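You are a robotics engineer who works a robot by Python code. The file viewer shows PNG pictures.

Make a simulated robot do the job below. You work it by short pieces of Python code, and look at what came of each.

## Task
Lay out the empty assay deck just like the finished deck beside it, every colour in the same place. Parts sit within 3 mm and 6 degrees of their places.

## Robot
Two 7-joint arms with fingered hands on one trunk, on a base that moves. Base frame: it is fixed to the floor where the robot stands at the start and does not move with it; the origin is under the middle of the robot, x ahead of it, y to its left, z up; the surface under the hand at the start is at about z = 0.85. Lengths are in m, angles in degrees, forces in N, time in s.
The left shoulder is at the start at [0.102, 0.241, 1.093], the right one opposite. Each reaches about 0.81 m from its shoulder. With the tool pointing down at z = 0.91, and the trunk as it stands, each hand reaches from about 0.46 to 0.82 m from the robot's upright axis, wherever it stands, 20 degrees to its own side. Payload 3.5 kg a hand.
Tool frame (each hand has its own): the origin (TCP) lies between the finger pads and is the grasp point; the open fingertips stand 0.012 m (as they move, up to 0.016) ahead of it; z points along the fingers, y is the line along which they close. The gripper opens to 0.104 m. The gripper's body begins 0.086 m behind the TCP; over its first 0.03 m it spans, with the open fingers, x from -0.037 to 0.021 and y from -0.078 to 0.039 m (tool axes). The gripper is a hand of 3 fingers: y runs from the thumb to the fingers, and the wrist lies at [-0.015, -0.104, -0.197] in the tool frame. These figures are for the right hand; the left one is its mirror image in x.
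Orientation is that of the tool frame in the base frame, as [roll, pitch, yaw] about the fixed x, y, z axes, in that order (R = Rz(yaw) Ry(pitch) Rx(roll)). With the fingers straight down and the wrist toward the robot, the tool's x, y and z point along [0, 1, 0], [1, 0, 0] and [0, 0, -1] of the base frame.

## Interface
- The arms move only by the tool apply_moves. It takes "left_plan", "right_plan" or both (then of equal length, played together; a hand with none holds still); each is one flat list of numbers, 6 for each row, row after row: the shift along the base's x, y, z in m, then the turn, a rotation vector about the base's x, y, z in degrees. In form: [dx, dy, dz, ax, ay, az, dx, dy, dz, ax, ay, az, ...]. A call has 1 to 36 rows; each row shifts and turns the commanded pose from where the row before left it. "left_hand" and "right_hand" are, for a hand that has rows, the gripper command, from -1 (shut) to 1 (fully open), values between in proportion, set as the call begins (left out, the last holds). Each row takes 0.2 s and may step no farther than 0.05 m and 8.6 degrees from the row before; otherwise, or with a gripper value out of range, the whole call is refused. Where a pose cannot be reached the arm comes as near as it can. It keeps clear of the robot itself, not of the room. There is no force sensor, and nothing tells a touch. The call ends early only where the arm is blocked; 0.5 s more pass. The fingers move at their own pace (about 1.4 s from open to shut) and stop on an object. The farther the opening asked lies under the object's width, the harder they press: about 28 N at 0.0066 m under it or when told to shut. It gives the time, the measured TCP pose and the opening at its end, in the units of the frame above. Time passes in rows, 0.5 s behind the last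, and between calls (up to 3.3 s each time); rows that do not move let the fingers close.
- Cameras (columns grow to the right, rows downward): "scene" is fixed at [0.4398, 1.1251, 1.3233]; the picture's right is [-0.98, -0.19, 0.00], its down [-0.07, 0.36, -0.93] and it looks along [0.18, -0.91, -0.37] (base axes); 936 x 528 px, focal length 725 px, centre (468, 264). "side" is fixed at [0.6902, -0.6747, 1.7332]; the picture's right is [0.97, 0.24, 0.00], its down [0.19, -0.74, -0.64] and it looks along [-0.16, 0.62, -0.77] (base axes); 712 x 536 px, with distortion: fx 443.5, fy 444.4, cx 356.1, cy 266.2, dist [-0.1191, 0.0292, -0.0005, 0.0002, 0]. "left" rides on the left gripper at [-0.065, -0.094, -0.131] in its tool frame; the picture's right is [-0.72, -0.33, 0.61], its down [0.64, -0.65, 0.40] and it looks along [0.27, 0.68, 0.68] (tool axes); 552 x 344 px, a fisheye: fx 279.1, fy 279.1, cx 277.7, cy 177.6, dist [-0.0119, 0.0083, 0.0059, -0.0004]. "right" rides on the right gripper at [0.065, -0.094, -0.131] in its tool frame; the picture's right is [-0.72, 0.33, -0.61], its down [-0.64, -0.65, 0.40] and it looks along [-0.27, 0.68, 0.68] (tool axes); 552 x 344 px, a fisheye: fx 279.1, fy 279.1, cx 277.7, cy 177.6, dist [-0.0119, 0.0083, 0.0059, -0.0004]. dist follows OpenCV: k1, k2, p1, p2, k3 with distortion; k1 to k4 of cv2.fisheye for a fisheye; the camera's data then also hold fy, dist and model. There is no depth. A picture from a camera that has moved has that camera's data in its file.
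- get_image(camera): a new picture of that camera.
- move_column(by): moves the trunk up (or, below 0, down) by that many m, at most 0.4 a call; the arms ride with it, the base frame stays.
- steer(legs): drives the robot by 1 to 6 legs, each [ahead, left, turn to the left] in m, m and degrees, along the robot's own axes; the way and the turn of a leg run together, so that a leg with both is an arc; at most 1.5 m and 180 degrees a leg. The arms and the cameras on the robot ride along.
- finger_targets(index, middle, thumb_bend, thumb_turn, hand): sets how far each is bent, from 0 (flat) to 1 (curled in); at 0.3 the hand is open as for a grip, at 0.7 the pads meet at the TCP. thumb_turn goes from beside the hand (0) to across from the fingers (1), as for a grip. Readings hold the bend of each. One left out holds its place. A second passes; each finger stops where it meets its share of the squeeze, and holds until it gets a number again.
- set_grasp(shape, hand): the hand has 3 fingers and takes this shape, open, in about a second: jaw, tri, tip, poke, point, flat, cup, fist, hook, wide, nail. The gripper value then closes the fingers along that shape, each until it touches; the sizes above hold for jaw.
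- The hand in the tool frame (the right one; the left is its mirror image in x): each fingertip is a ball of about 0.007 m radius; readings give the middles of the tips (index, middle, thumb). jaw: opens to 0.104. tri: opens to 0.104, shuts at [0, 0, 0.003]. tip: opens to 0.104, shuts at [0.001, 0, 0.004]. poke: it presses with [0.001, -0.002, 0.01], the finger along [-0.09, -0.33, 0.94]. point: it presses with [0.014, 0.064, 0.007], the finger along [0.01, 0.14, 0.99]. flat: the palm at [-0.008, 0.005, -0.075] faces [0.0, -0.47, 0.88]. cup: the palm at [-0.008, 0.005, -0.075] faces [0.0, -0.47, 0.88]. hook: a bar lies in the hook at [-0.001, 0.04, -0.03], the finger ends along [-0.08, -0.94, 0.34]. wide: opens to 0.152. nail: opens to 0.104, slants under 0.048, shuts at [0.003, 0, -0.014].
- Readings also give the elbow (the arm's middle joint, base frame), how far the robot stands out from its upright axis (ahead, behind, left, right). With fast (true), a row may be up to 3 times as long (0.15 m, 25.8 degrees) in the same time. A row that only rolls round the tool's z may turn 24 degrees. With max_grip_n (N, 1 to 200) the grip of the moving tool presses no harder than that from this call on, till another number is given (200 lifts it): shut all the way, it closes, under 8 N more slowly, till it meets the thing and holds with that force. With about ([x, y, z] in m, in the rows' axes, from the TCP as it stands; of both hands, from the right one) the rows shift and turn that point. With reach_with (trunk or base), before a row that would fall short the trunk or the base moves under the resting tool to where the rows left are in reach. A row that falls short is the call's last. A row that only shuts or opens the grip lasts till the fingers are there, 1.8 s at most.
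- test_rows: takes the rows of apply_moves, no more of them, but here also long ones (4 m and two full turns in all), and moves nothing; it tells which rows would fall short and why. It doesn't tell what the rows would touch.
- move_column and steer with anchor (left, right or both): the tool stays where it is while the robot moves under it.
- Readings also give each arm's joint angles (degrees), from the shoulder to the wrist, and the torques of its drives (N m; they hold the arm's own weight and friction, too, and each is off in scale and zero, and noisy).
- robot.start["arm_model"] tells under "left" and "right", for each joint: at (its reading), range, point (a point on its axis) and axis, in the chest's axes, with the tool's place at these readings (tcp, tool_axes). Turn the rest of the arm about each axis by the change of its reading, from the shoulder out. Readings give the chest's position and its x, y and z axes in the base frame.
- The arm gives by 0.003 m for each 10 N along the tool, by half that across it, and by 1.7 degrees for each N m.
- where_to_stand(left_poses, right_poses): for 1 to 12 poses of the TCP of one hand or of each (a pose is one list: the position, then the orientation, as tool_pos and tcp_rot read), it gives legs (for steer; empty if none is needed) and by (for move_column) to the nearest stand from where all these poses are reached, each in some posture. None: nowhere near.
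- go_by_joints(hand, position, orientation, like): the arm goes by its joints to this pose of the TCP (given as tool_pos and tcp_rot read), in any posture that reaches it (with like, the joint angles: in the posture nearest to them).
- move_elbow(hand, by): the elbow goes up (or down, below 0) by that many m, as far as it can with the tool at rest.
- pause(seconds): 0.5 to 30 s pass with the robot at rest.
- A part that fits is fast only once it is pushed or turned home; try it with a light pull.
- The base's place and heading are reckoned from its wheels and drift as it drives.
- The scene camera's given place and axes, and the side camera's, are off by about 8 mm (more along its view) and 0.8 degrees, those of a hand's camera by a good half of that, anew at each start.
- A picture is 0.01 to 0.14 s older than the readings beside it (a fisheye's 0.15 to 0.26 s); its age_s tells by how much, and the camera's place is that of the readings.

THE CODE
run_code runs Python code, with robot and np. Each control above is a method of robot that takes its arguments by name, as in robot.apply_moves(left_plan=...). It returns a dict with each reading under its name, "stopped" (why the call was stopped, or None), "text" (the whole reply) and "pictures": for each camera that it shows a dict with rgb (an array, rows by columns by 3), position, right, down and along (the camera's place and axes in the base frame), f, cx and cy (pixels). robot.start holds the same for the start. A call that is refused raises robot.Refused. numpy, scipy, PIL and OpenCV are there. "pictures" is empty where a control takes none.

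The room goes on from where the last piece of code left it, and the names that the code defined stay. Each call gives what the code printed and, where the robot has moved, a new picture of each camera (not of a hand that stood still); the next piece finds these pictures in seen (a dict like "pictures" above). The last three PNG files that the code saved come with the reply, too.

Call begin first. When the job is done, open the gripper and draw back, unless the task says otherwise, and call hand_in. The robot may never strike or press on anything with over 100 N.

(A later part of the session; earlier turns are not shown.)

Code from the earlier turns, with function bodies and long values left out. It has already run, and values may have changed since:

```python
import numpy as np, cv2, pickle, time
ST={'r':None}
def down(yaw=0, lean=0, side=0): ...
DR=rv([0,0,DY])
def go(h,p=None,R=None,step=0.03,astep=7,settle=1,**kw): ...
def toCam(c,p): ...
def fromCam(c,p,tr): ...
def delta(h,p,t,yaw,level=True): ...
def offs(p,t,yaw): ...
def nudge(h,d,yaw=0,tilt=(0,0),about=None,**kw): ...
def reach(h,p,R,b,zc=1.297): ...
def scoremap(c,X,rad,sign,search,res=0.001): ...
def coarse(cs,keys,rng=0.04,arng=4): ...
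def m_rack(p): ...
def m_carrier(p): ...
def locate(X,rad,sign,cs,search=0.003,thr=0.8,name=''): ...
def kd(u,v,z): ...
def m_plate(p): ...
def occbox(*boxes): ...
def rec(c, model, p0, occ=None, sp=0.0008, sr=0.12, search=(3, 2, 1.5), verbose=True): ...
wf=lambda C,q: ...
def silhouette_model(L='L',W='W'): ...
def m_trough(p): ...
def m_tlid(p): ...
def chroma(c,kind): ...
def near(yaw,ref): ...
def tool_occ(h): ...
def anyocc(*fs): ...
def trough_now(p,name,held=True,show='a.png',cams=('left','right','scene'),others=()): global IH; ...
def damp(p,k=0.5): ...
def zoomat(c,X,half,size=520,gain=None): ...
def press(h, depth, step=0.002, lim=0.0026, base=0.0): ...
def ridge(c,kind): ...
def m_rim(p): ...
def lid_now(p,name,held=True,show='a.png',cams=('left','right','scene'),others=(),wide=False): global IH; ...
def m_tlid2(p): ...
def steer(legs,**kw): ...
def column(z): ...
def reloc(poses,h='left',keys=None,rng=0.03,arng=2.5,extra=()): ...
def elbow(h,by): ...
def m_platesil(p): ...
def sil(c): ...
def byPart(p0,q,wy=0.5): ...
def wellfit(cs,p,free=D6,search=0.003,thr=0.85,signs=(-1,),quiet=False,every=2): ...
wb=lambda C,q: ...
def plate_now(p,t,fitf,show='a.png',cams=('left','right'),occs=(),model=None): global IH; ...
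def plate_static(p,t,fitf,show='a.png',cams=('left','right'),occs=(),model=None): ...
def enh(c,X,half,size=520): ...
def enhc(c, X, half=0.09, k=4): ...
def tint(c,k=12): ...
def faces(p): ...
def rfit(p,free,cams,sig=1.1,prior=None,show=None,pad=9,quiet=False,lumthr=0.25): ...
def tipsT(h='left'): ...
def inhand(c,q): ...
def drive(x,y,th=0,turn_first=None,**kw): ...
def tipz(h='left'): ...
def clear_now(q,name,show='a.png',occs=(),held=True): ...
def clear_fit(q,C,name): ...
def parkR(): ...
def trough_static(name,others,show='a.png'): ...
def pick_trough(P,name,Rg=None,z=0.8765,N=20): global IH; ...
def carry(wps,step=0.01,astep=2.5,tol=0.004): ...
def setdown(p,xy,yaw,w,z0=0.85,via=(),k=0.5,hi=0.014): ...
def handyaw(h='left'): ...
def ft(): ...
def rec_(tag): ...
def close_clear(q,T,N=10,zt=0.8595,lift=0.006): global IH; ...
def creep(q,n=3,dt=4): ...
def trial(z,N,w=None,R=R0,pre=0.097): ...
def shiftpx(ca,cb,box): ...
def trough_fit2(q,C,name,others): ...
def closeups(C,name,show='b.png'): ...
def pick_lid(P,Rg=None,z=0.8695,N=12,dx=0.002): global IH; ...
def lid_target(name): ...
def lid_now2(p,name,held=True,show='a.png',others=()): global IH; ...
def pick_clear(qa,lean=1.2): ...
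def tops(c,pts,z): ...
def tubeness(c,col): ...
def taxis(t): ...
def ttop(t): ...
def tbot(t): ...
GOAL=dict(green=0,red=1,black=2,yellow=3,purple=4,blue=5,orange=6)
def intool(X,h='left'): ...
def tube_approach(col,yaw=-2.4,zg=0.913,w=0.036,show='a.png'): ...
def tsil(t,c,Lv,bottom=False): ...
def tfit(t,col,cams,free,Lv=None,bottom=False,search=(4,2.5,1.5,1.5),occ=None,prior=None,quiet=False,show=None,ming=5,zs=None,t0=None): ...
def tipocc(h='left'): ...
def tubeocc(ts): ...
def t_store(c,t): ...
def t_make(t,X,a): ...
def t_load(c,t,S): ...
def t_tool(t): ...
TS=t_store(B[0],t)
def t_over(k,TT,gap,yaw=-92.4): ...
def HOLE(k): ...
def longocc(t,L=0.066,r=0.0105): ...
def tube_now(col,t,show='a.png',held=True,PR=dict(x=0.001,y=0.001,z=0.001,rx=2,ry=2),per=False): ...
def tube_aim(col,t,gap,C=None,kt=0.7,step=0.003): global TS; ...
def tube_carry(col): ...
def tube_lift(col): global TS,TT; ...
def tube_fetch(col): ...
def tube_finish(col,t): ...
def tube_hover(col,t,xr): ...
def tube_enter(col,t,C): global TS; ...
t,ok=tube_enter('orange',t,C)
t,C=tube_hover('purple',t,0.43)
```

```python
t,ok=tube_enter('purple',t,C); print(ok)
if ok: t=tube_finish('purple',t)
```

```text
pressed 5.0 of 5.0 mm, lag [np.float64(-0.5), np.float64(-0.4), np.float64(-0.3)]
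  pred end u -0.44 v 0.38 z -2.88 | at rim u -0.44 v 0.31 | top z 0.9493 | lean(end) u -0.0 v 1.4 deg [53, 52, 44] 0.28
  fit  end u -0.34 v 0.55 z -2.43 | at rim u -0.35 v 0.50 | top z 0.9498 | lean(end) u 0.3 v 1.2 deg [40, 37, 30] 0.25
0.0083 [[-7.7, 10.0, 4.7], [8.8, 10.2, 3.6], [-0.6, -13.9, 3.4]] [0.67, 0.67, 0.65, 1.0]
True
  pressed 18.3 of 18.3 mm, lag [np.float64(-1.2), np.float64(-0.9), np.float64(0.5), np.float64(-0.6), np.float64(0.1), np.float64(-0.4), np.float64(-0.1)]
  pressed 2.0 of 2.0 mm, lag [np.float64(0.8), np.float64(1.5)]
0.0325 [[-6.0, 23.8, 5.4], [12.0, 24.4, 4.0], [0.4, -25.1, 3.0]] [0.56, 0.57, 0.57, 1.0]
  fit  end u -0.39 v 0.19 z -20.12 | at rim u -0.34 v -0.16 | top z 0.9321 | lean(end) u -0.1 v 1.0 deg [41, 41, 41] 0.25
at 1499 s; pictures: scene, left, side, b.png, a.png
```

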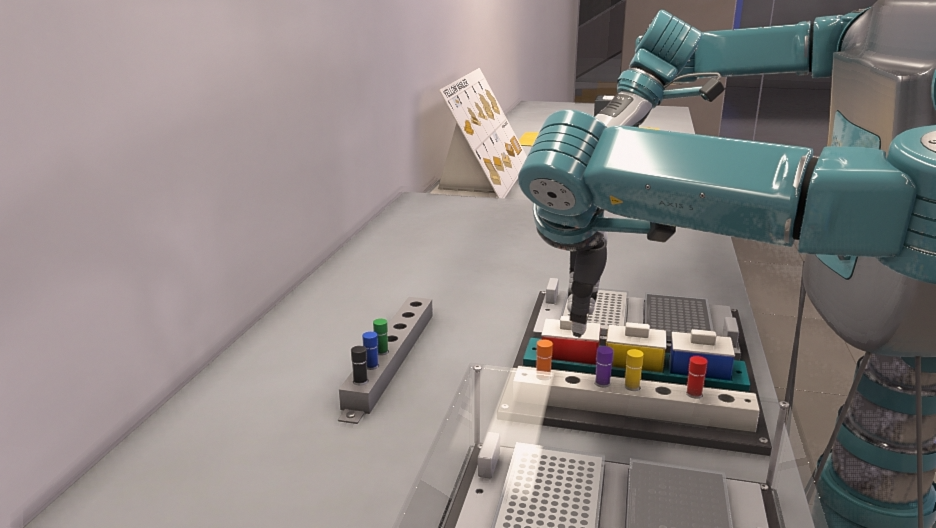

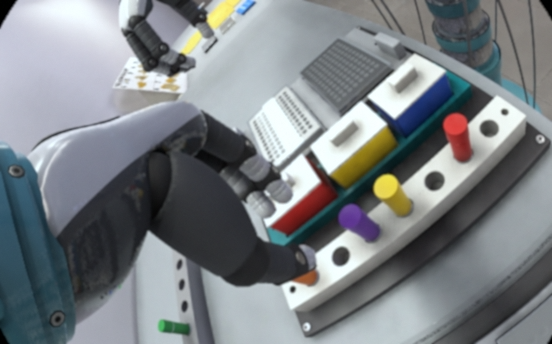

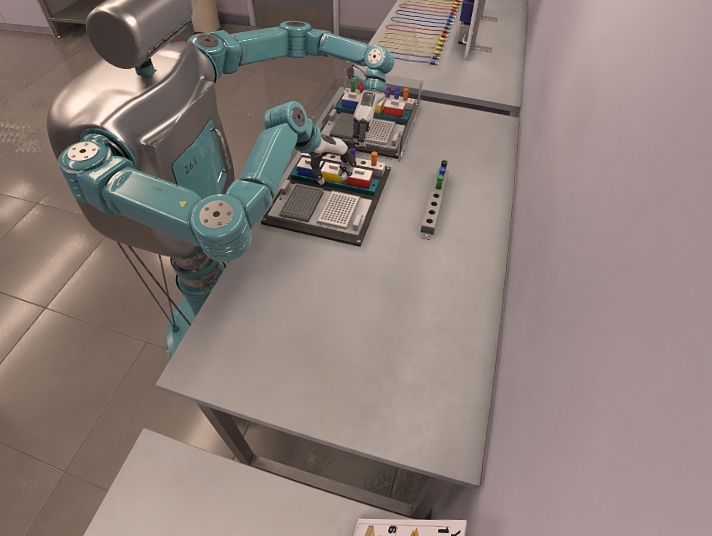

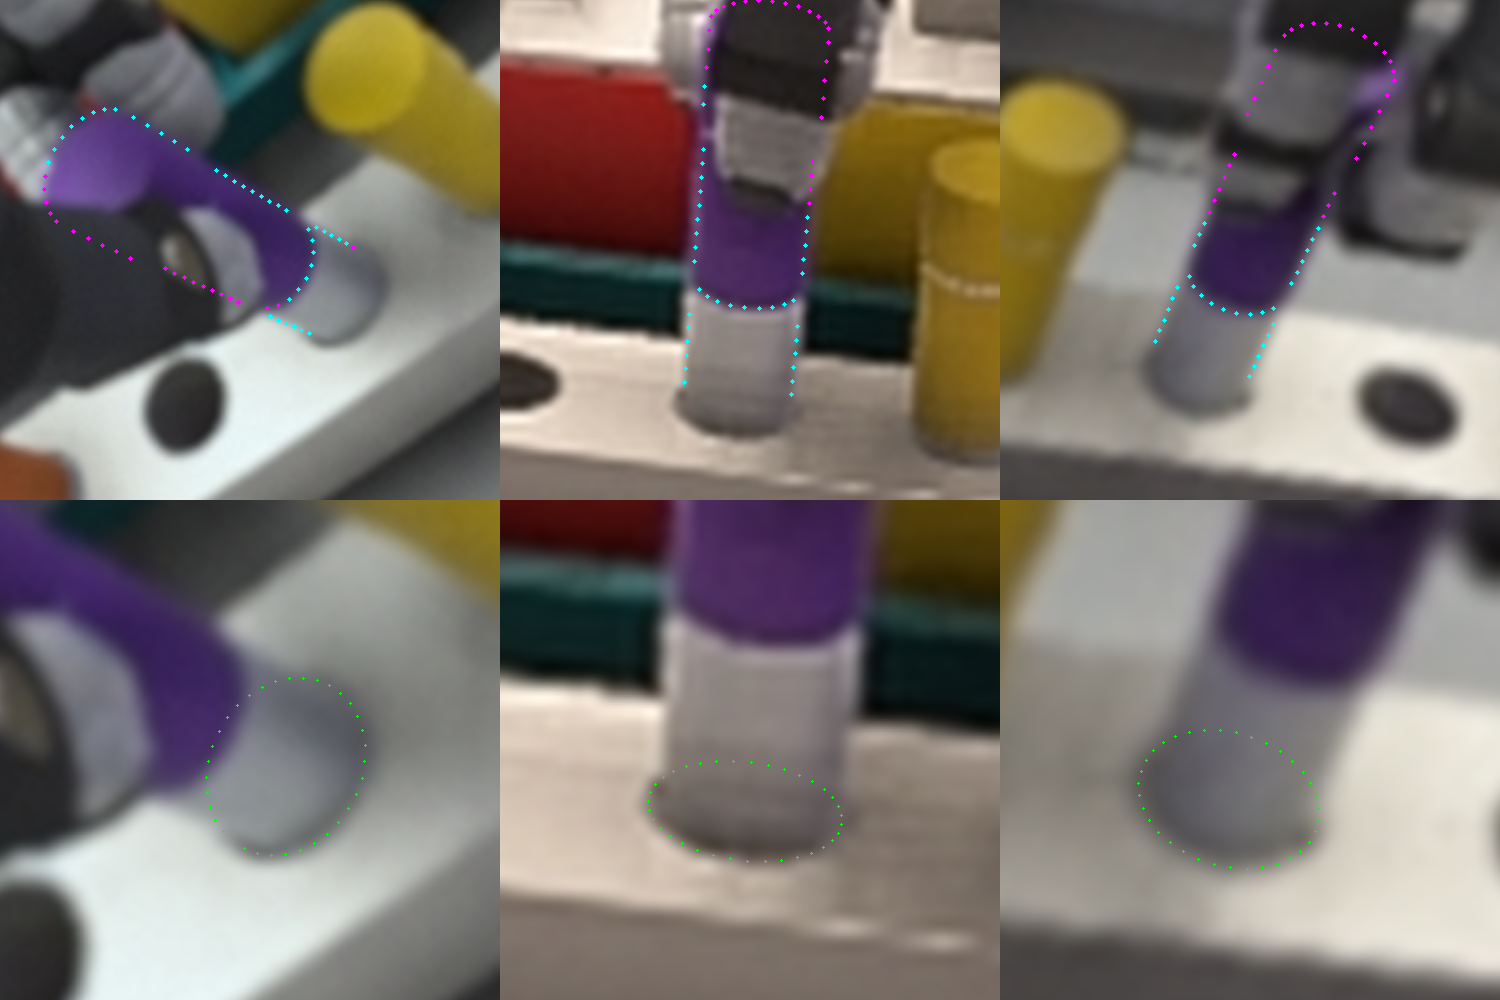

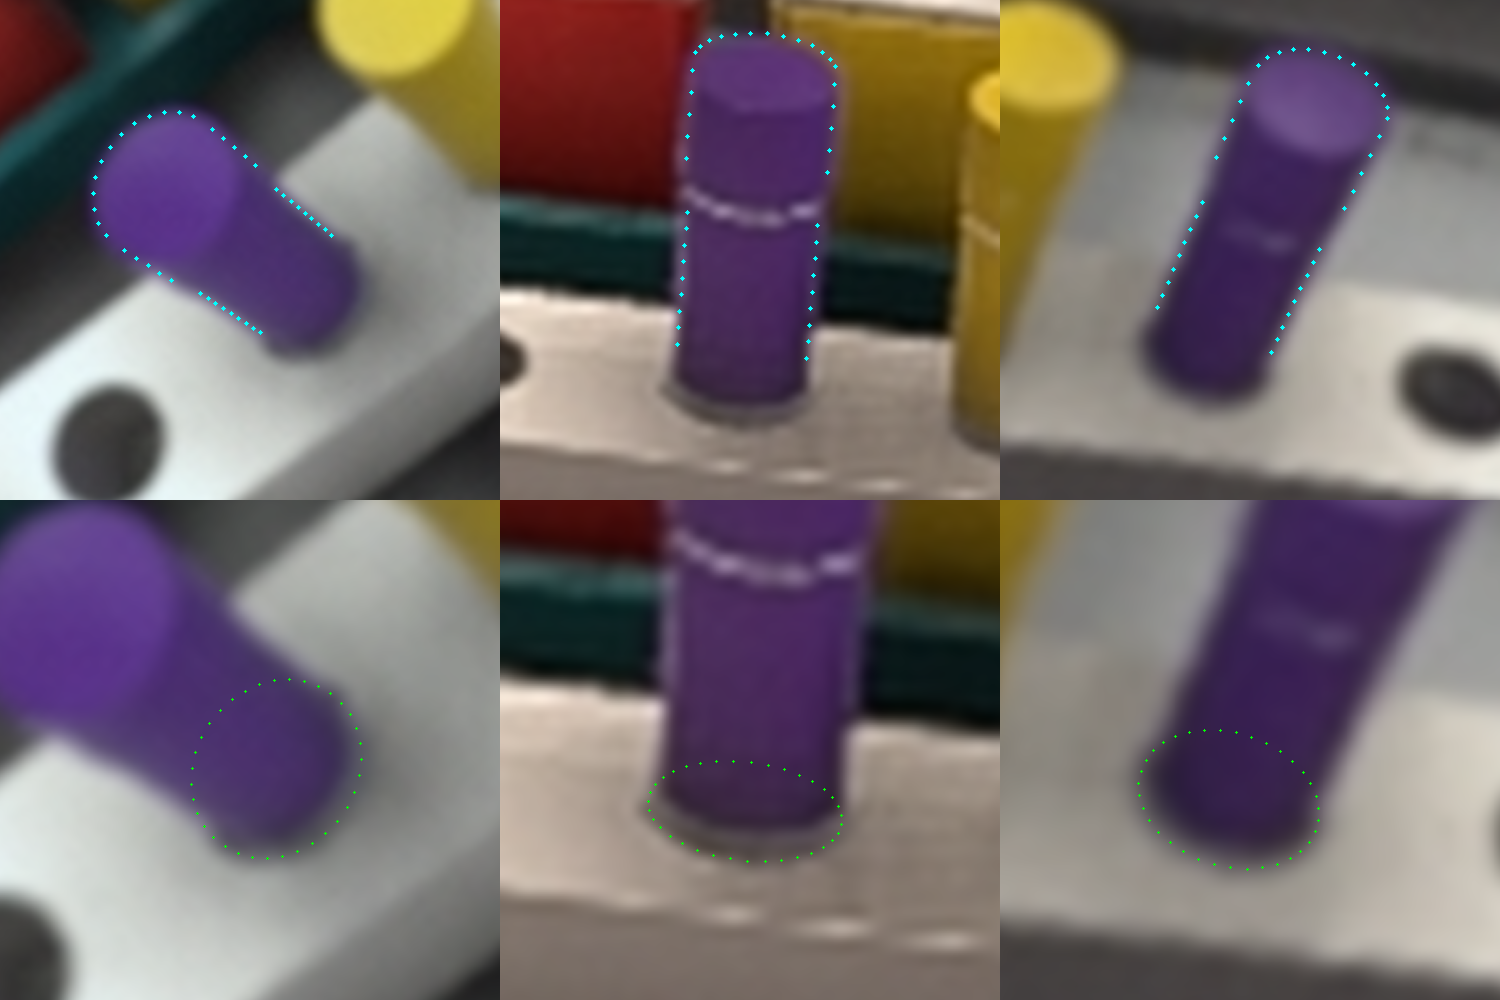

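```python
t=tube_fetch('green'); t,C=tube_hover('green',t,0.36)
```

```text
green {'x': 0.6897, 'y': 0.3479} [27] med 0.13
  in tool [1.1 0.8 8.7]
l p [0.7016, 0.3028, 0.9136] [-179.7, -0.1, 83.8] w 0.0369 err [-0.4  0.8  0.6] [ 0.11  0.3  -0.11] q [85, 27, -86, 46, 70, -46, 22]
green {'x': 0.691, 'y': 0.347} [24] med 0.24
  in tool [-0.3  2.  -5. ] 0.0369 [[-6.6, 25.2, 4.1], [10.4, 24.8, 2.6], [0.1, -26.5, 2.8]] [0.56, 0.57, 0.56, 1.0]
0.0123 [[-4.9, 12.4, 2.7], [11.1, 12.5, 4.2], [-0.1, -11.9, 2.7]] [0.66, 0.66, 0.66, 1.0]
green {'x': 0.6933, 'y': 0.3472, 'z': 0.9522, 'rx': -1.47, 'ry': 2.38} [52, 54] med 0.29
  in tool [ 0.5  3.4 -5.3] [-1.7 -1.9] 0.0124 [[-4.9, 12.4, 2.7], [11.1, 12.5, 4.2], [-0.1, -11.9, 2.7]] [0.66, 0.66, 0.66, 1.0]
l p [0.6714, 0.3032, 0.9607] [-180.0, -0.3, 83.8] w 0.0124 err [-0.6 -0.8  0.7] [ 0.3  -0.01 -0.11] q [90, 37, -88, 65, 66, -53, 33]
l p [0.5937, 0.3302, 1.0041] [-179.8, 0.1, 41.5] w 0.0118 err [-0.4 -0.4 -0.9] [0.07 0.21 0.19] q [89, 52, -78, 75, 99, -60, -26]
l p [0.3058, 0.377, 1.0039] [179.9, -0.1, -6.2] w 0.0112 err [-0.6 -1.4 -1.1] [-0.1  -0.1  -0.11] q [75, 93, -72, 123, 124, -71, -70]
l p [0.3063, 0.3781, 0.9567] [179.9, 0.1, -6.0] w 0.0112 err [-0.1 -0.3 -0.8] [-0.1   0.1   0.09] q [70, 92, -76, 122, 120, -64, -74]
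  pred end u 2.21 v -0.16 z 12.15 | at rim u 1.85 v 0.27 | top z 0.9643 | lean(end) u -1.7 v 2.0 deg [52] 0.17
  fit  end u 3.97 v -1.63 z 10.97 | at rim u 3.91 v -1.46 | top z 0.9632 | lean(end) u -0.3 v 0.9 deg [54, 57, 32] 0.35
0.0105 [[-5.8, 13.7, 4.2], [11.2, 11.9, 3.0], [-0.6, -12.6, 2.6]] [0.66, 0.67, 0.67, 1.0]
  pred end u 0.28 v 0.58 z 7.39 | at rim u 0.26 v 0.64 | top z 0.9596 | lean(end) u -0.2 v 0.4 deg [54, 57, 32] 0.35
  fit  end u 0.39 v 0.58 z 7.17 | at rim u 0.37 v 0.66 | top z 0.9594 | lean(end) u -0.2 v 0.6 deg [51, 58, 35] 0.30
0.0105 [[-5.8, 13.7, 4.2], [11.2, 11.9, 3.0], [-0.6, -12.6, 2.6]] [0.66, 0.67, 0.67, 1.0]
at 1525 s; pictures: scene, right, left, side, b.png, a.png
```

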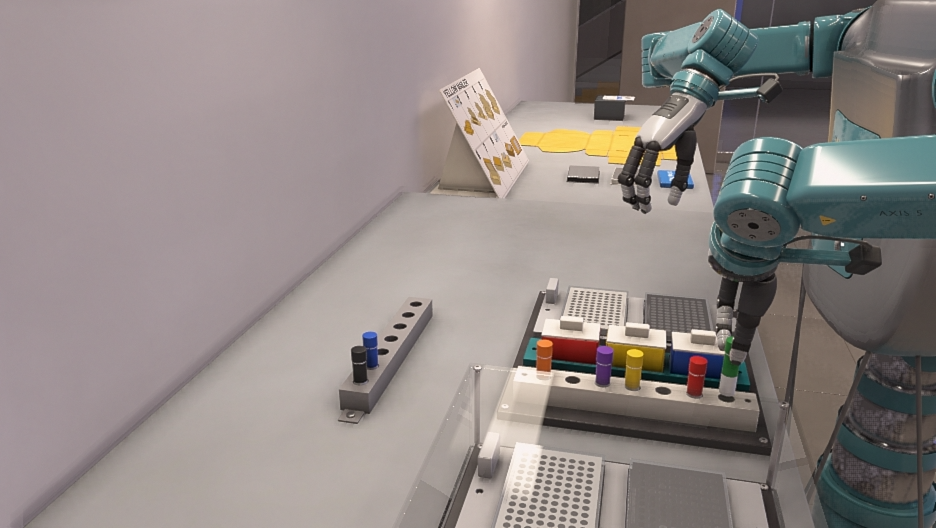

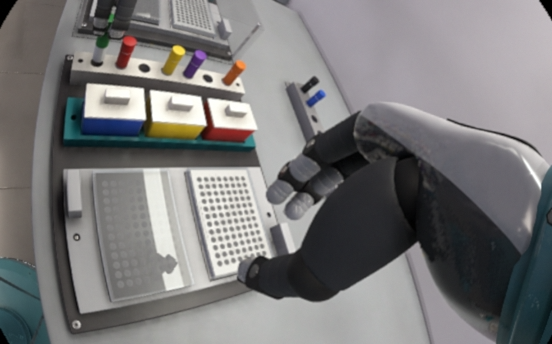

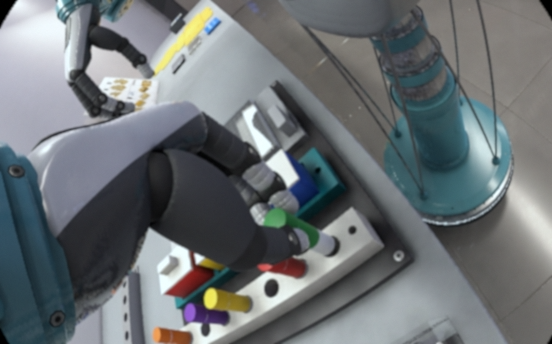

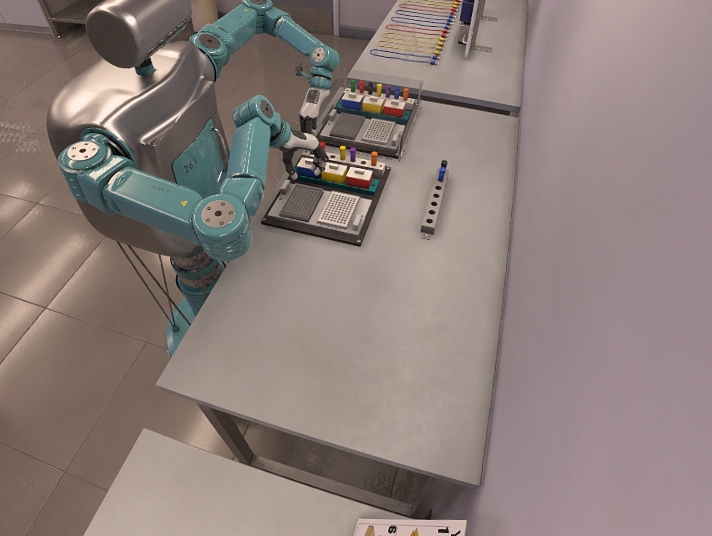

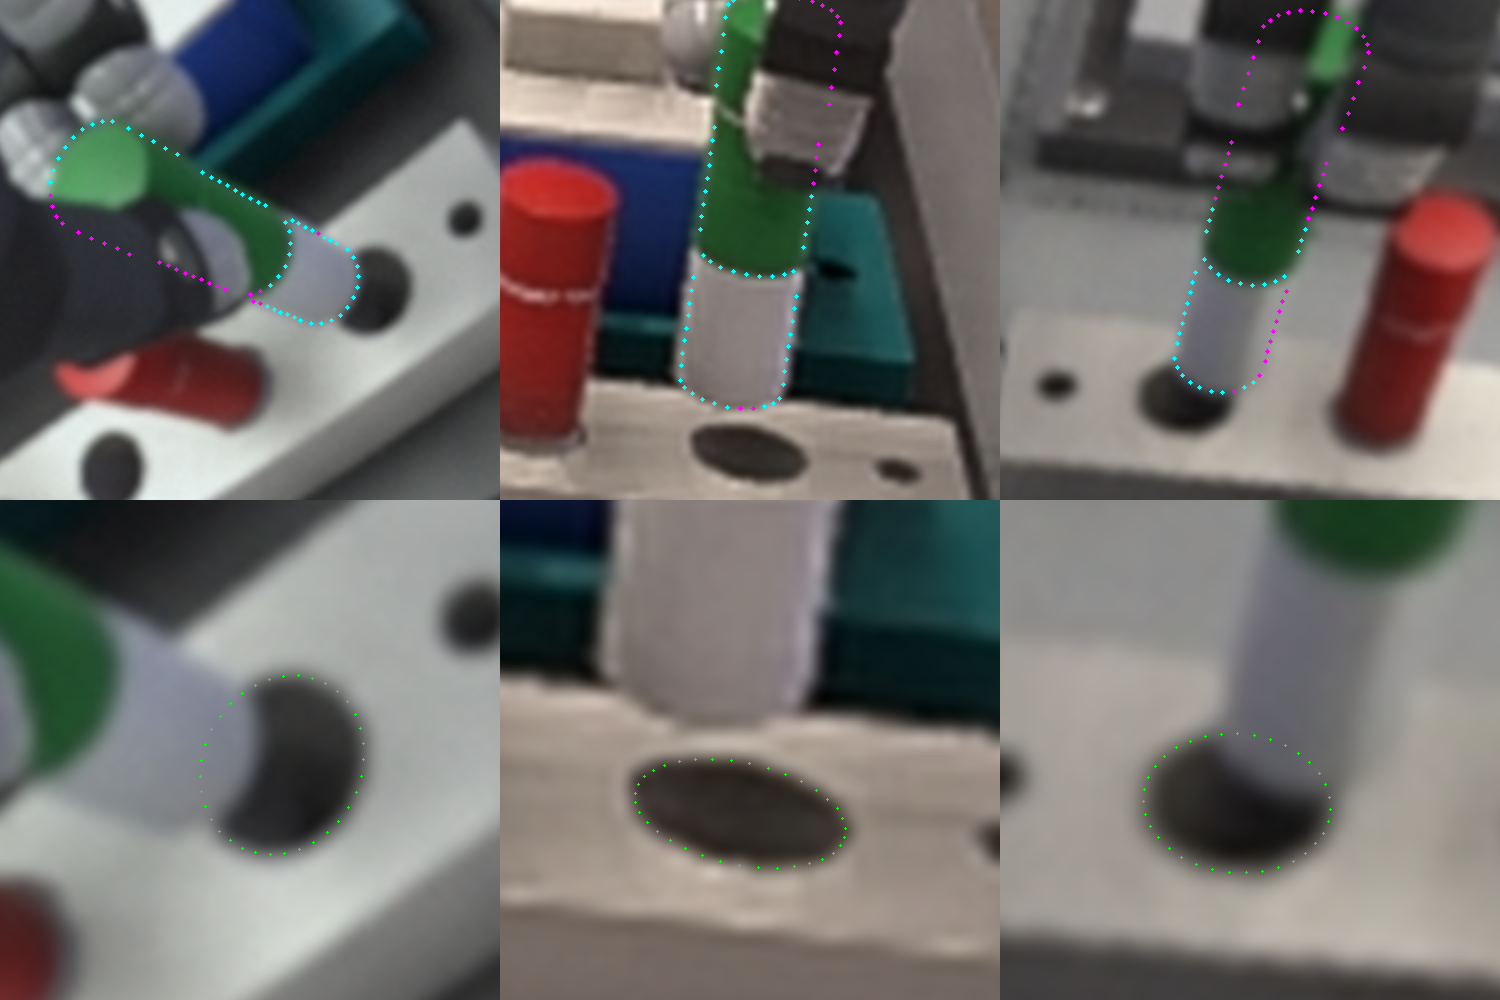

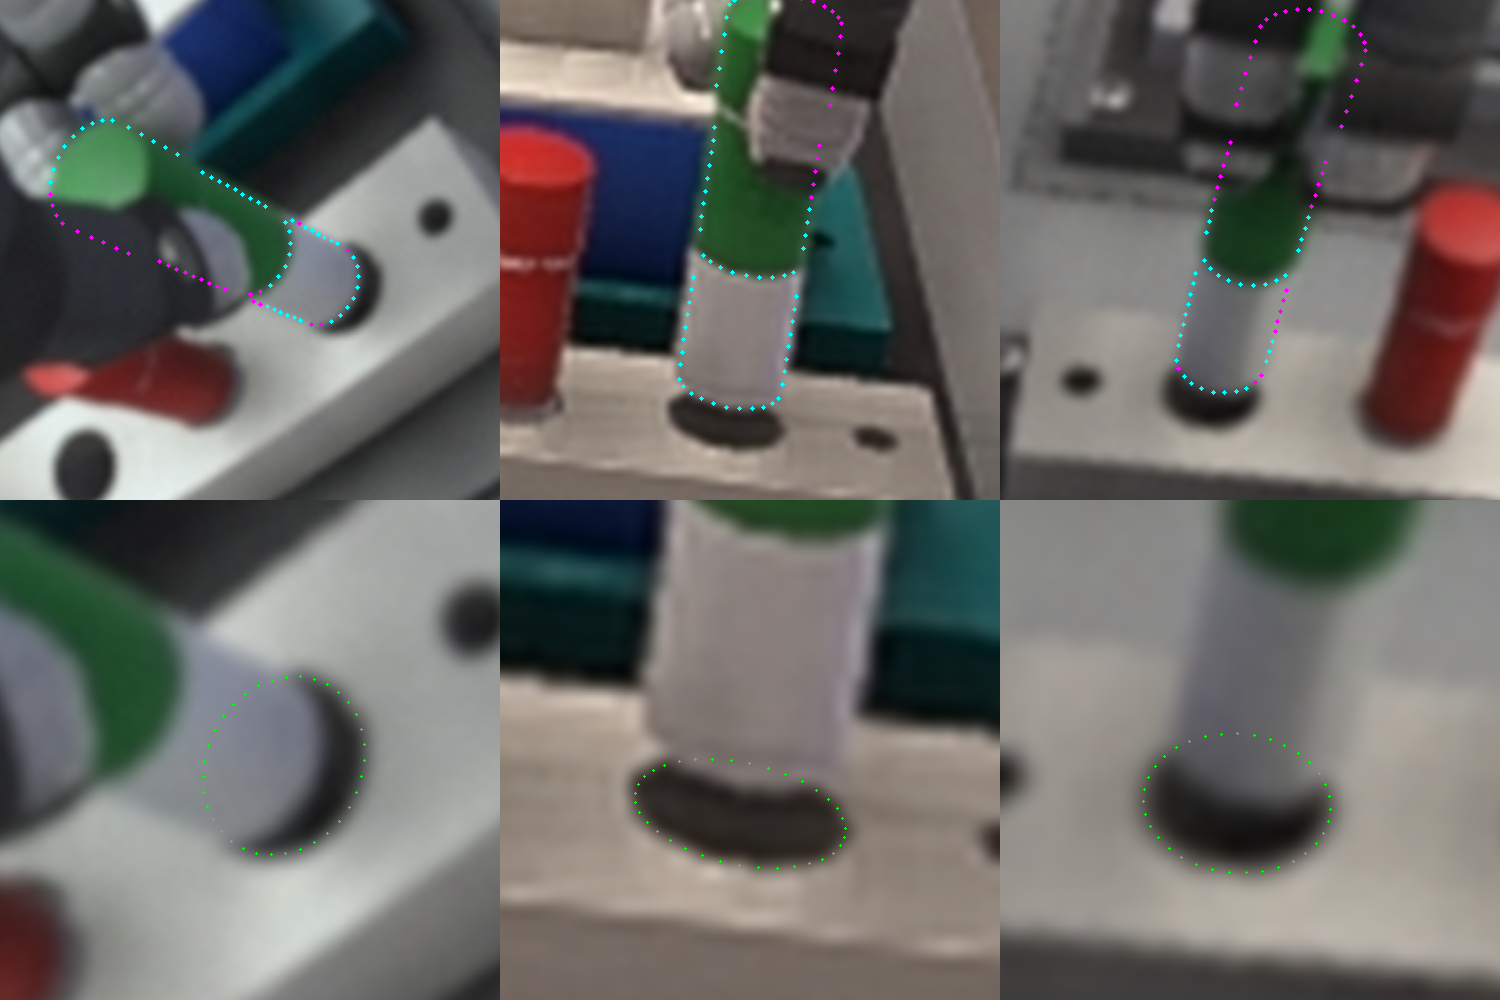

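```python
t,ok=tube_enter('green',t,C); print(ok)
if ok: t=tube_finish('green',t)
```

```text
pressed 5.0 of 5.0 mm, lag [np.float64(-1.0), np.float64(0.8), np.float64(0.3)]
  pred end u -0.48 v 0.26 z -2.20 | at rim u -0.47 v 0.24 | top z 0.9500 | lean(end) u -0.1 v 0.7 deg [51, 58, 35] 0.30
  fit  end u 0.22 v 0.85 z -1.45 | at rim u 0.19 v 0.82 | top z 0.9508 | lean(end) u 1.2 v 1.2 deg [37, 43, 21] 0.30
0.0114 [[-5.8, 13.7, 4.2], [11.2, 11.9, 3.0], [-0.4, -11.6, 2.8]] [0.66, 0.67, 0.66, 1.0]
False
at 1528 s; pictures: scene, left, side, b.png
```

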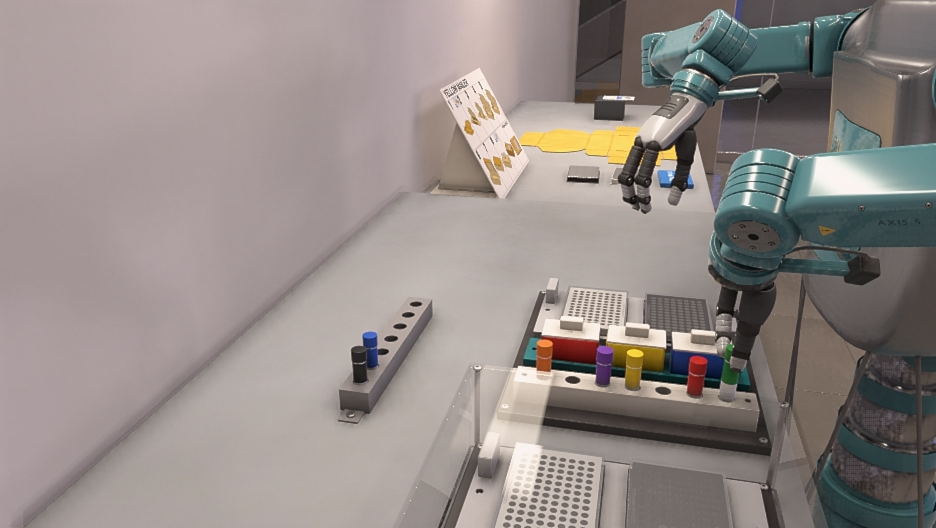

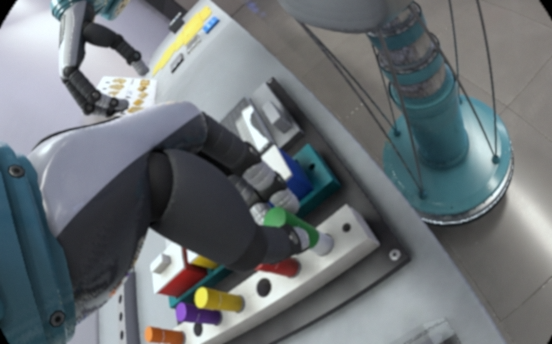

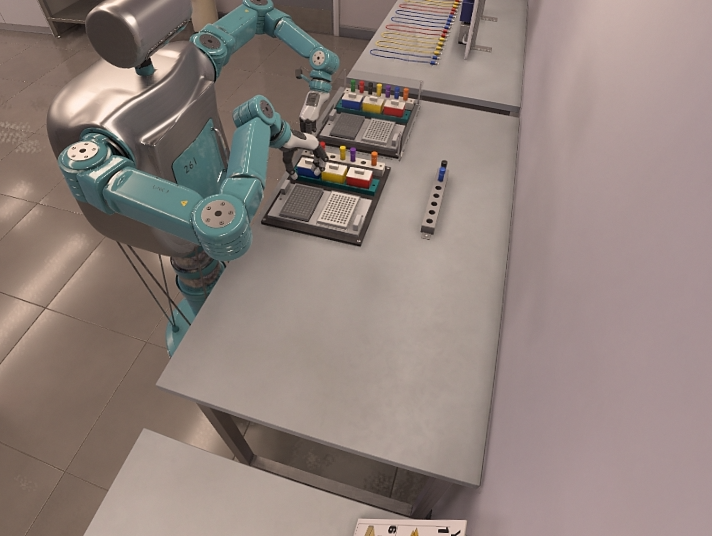

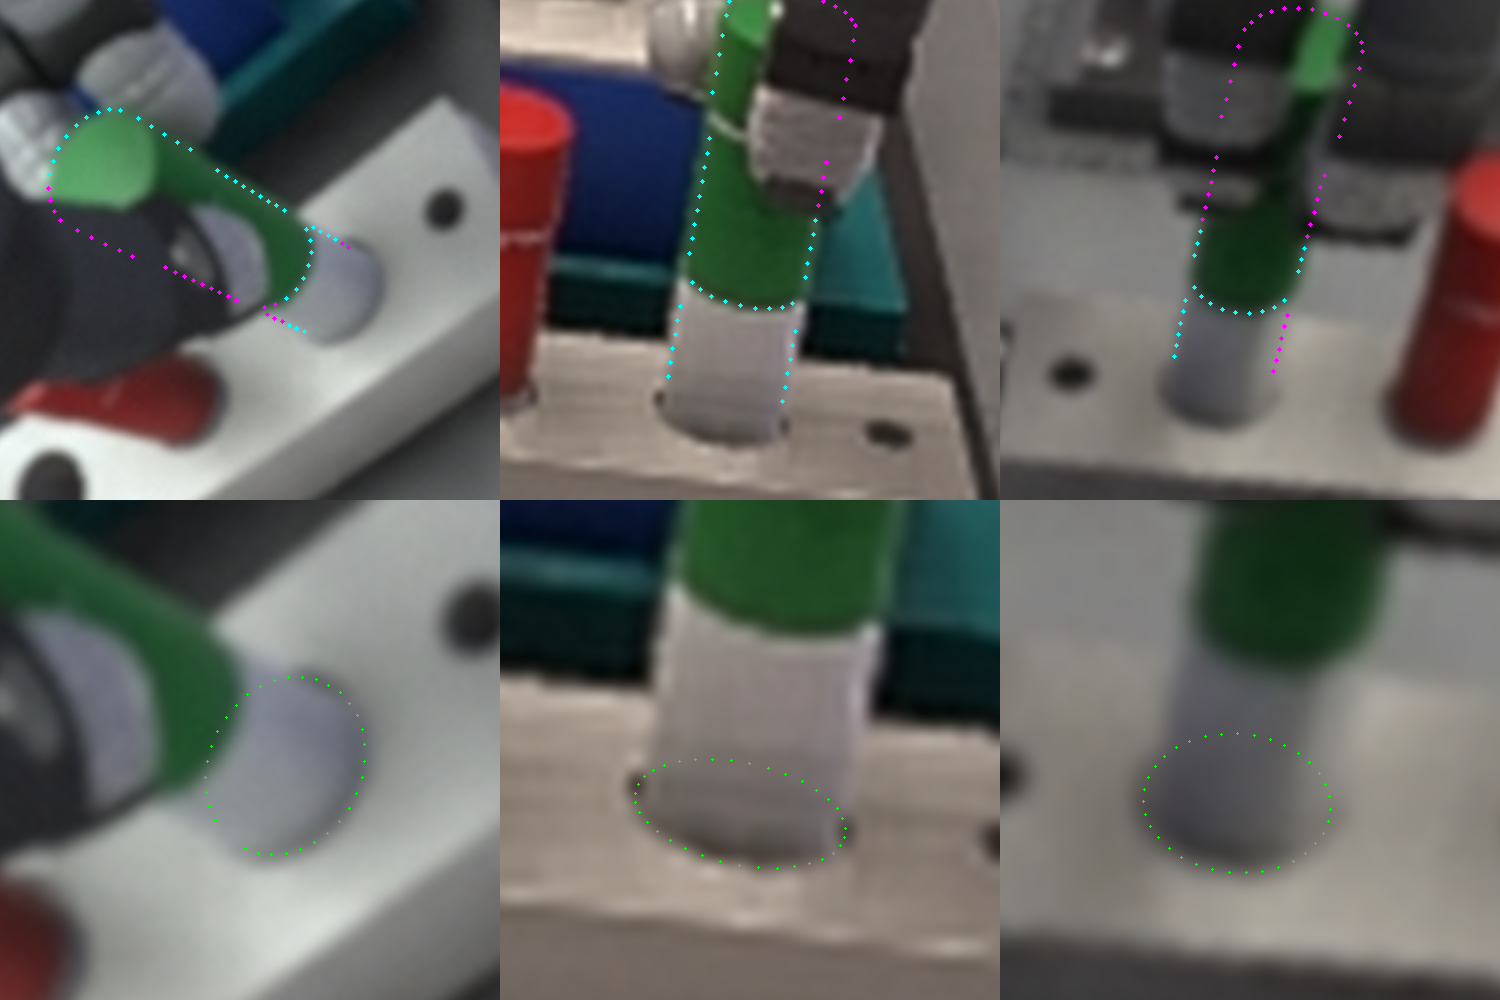

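```python
nudge('left',DR@[0,-0.0003,0],quiet=True)
done,lag=press('left',0.0034,step=0.0017,lim=0.002)
t,C=tube_now('green',t,show='b.png'); e=tbot(t)-HOLE(0); print(*ft())
if e[2]<-0.0035: t=tube_finish('green',t)
```

```text
pressed 3.4 of 3.4 mm, lag [np.float64(-0.5), np.float64(0.4)]
  pred end u -0.41 v 0.13 z -5.98 | at rim u -0.39 v 0.06 | top z 0.9462 | lean(end) u -0.1 v 0.7 deg [37, 43, 21] 0.30
  fit  end u -0.45 v 0.02 z -5.09 | at rim u -0.48 v -0.00 | top z 0.9471 | lean(end) u 0.4 v 0.2 deg [34, 39, 20] 0.33
0.0115 [[-6.9, 11.3, 2.3], [11.2, 11.9, 3.0], [-1.5, -13.6, 2.7]] [0.67, 0.67, 0.66, 1.0]
  pressed 15.6 of 15.6 mm, lag [np.float64(-0.8), np.float64(-1.0), np.float64(-0.9), np.float64(0.0), np.float64(0.7), np.float64(1.3)]
0.0339 [[-6.0, 24.2, 4.4], [10.3, 23.4, 3.5], [-0.7, -25.2, 2.5]] [0.57, 0.57, 0.58, 1.0]
  fit  end u -0.18 v 1.65 z -20.29 | at rim u -0.03 v 0.90 | top z 0.9319 | lean(end) u -0.4 v 2.1 deg [41, 39, 41] 0.25
at 1539 s; pictures: scene, left, side, b.png, a.png
```

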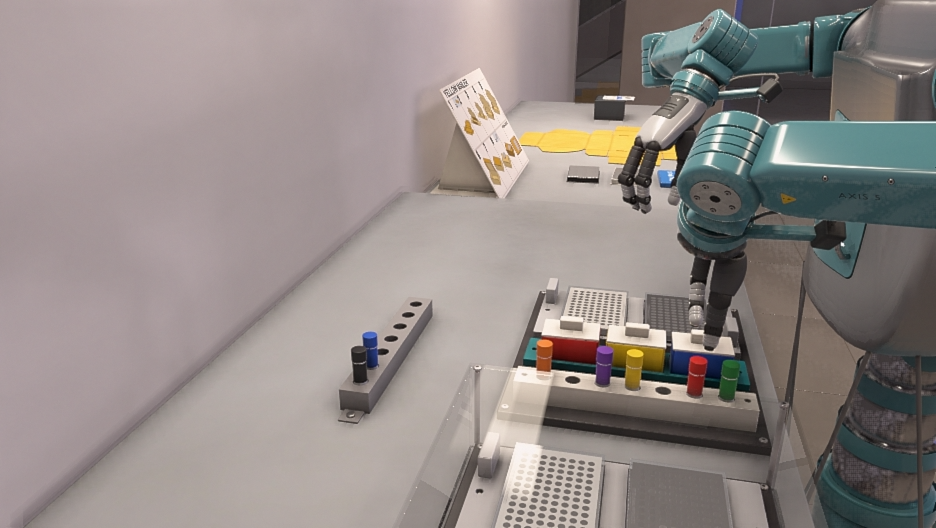

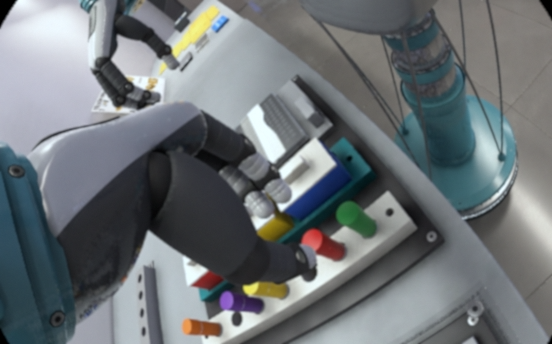

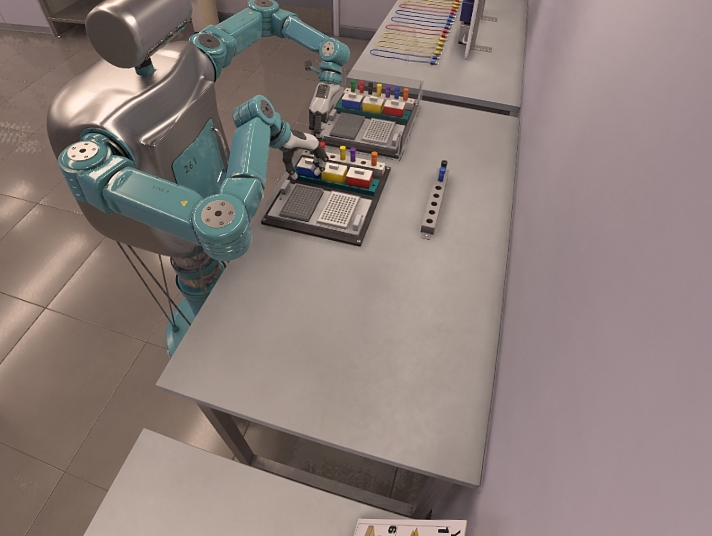

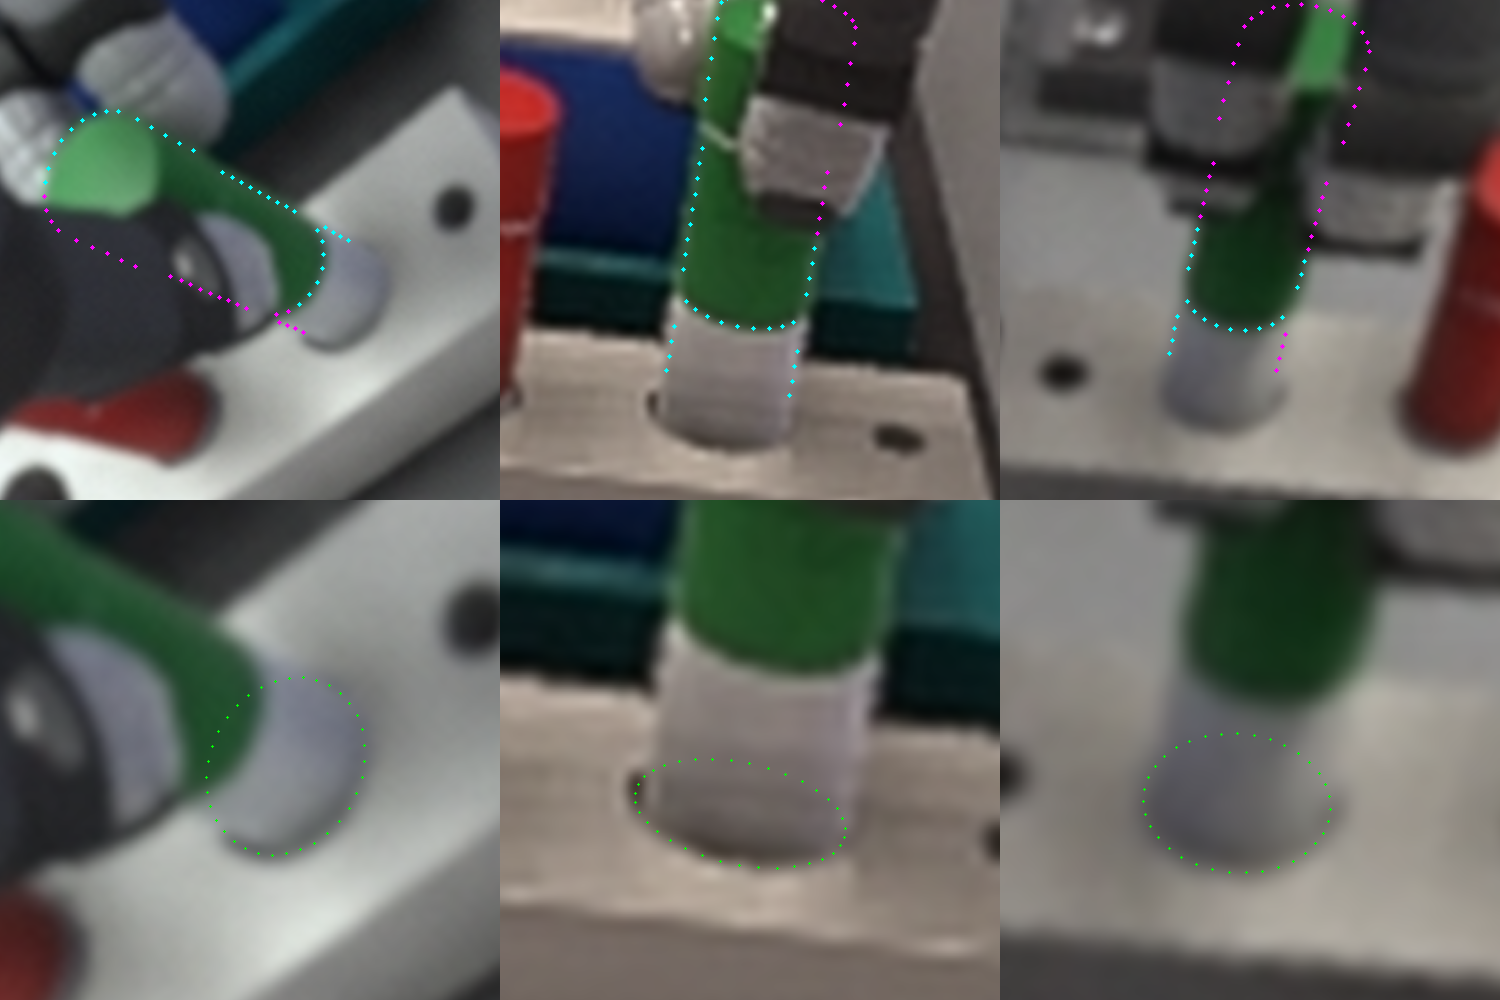

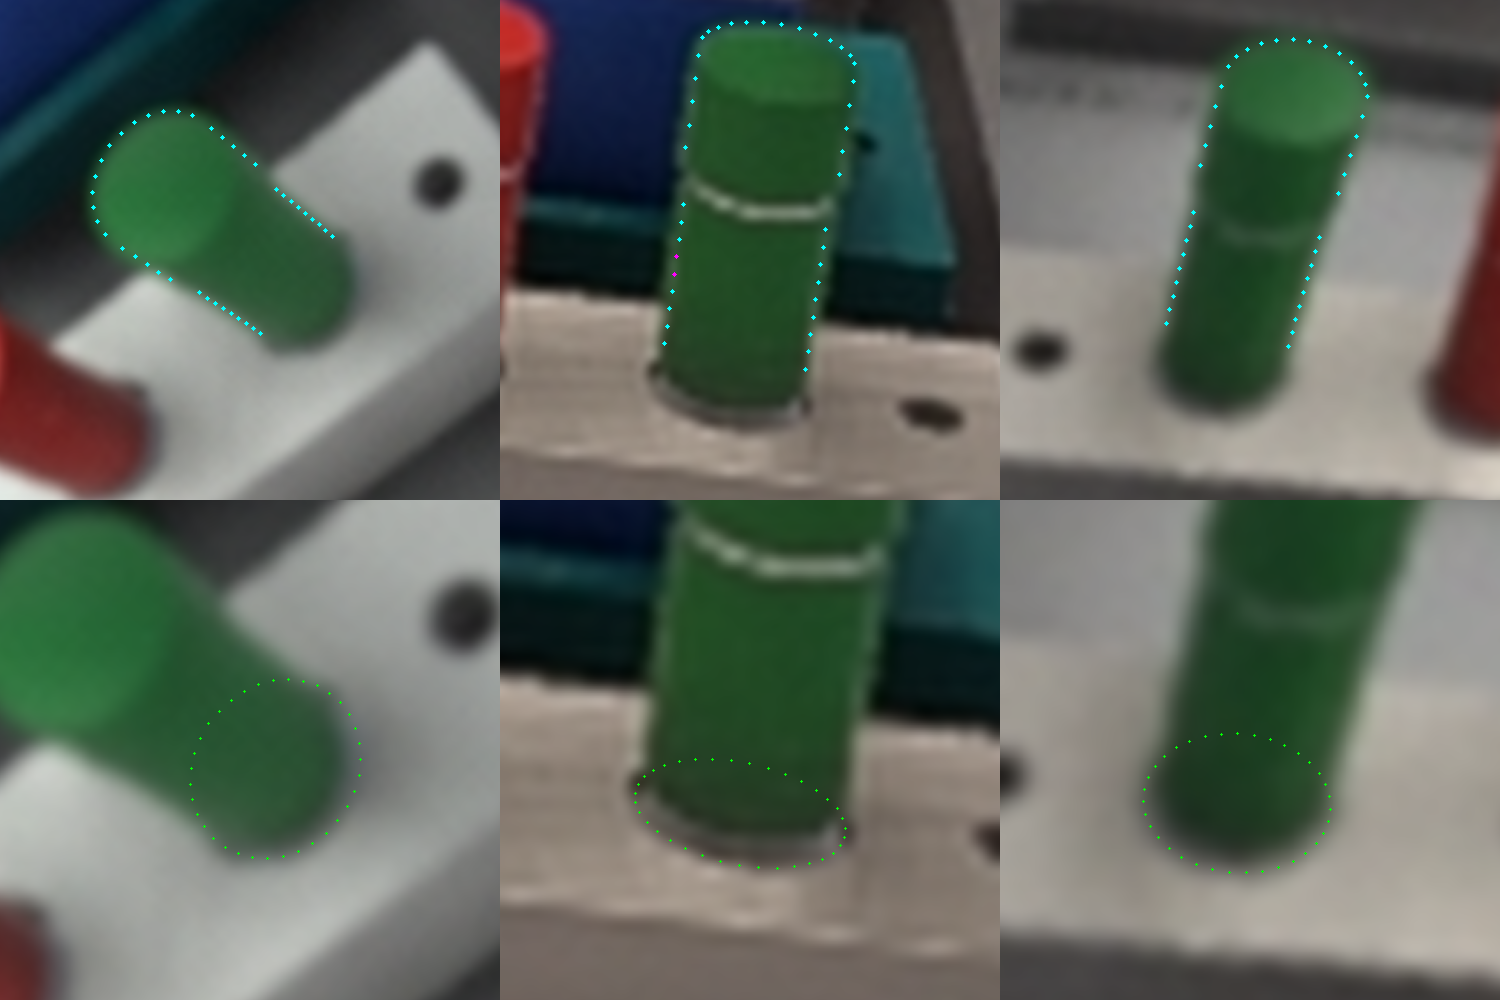

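```python
print(ST['r']['left_elbow'])
t=tube_fetch('blue'); print(ST['r']['left_elbow']); t,C=tube_hover('blue',t,0.45)
```

```text
[0.1082, 0.6082, 1.2082]
blue {'x': 0.6913, 'y': 0.3823} [28] med 0.13
  in tool [0.5 0.1 7.9]
l p [0.7059, 0.3364, 0.913] [179.9, 0.3, 83.7] w 0.0357 err [ 0.2 -0.3  0. ] [-0.3  -0.09 -0.21] q [83, 29, -80, 41, 72, -46, 13]
blue {'x': 0.6911, 'y': 0.3831} [21] med 0.15
  in tool [ 1.5 -0.  -5.4] 0.0357 [[-5.5, 25.1, 3.9], [11.3, 24.8, 3.5], [0.2, -26.2, 3.2]] [0.57, 0.56, 0.57, 1.0]
0.009 [[-6.0, 12.0, 2.9], [11.0, 14.0, 3.6], [-0.2, -12.2, 2.4]] [0.66, 0.65, 0.67, 1.0]
blue {'x': 0.6947, 'y': 0.3829, 'z': 0.9514, 'rx': 0.29, 'ry': 3.08} [52, 55] med 0.19
  in tool [ 1.8  2.9 -4.5] [ 0.5 -3.1] 0.009 [[-6.0, 12.0, 2.9], [11.4, 14.2, 4.6], [-0.2, -12.2, 2.4]] [0.66, 0.65, 0.67, 1.0]
[0.3309, 0.4209, 1.1674]
l p [0.6771, 0.3378, 0.9592] [179.9, 0.2, 83.7] w 0.009 err [ 1.3 -0.7 -0.8] [-0.2  -0.09 -0.21] q [86, 39, -81, 62, 67, -53, 25]
l p [0.5943, 0.3474, 1.0051] [-179.9, 0.1, 41.2] w 0.0091 err [-0.9 -0.6  0.1] [ 0.    0.14 -0.11] q [85, 52, -72, 73, 98, -63, -29]
l p [0.4659, 0.3602, 1.0039] [-180.0, 0.4, -5.9] w 0.0091 err [-0.4  0.4 -1.1] [0.02 0.4  0.19] q [80, 62, -68, 85, 117, -84, -71]
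l p [0.4669, 0.36, 0.9599] [-179.9, 0.0, -5.8] w 0.0092 err [0.6 0.2 1.9] [ 0.1  -0.    0.29] q [76, 62, -71, 84, 116, -78, -75]
  pred end u 1.89 v -0.78 z 13.16 | at rim u 2.04 v -0.05 | top z 0.9653 | lean(end) u 0.6 v 3.2 deg [53] 0.21
  fit  end u 0.51 v -0.87 z 12.60 | at rim u 0.30 v -0.13 | top z 0.9647 | lean(end) u -0.9 v 3.3 deg [52, 49, 45] 0.32
0.0084 [[-5.9, 10.4, 3.6], [10.7, 14.1, 4.2], [1.2, -12.3, 3.2]] [0.67, 0.65, 0.67, 1.0]
  pred end u -0.00 v 0.37 z 6.59 | at rim u -0.06 v 0.50 | top z 0.9588 | lean(end) u -0.5 v 1.1 deg [52, 49, 45] 0.32
  fit  end u -0.09 v 0.46 z 6.82 | at rim u -0.15 v 0.58 | top z 0.9590 | lean(end) u -0.5 v 1.0 deg [51, 52, 45] 0.29
0.0084 [[-5.9, 10.4, 3.6], [10.7, 14.1, 4.2], [1.2, -12.3, 3.2]] [0.67, 0.65, 0.67, 1.0]
at 1564 s; pictures: scene, right, left, side, b.png, a.png
```

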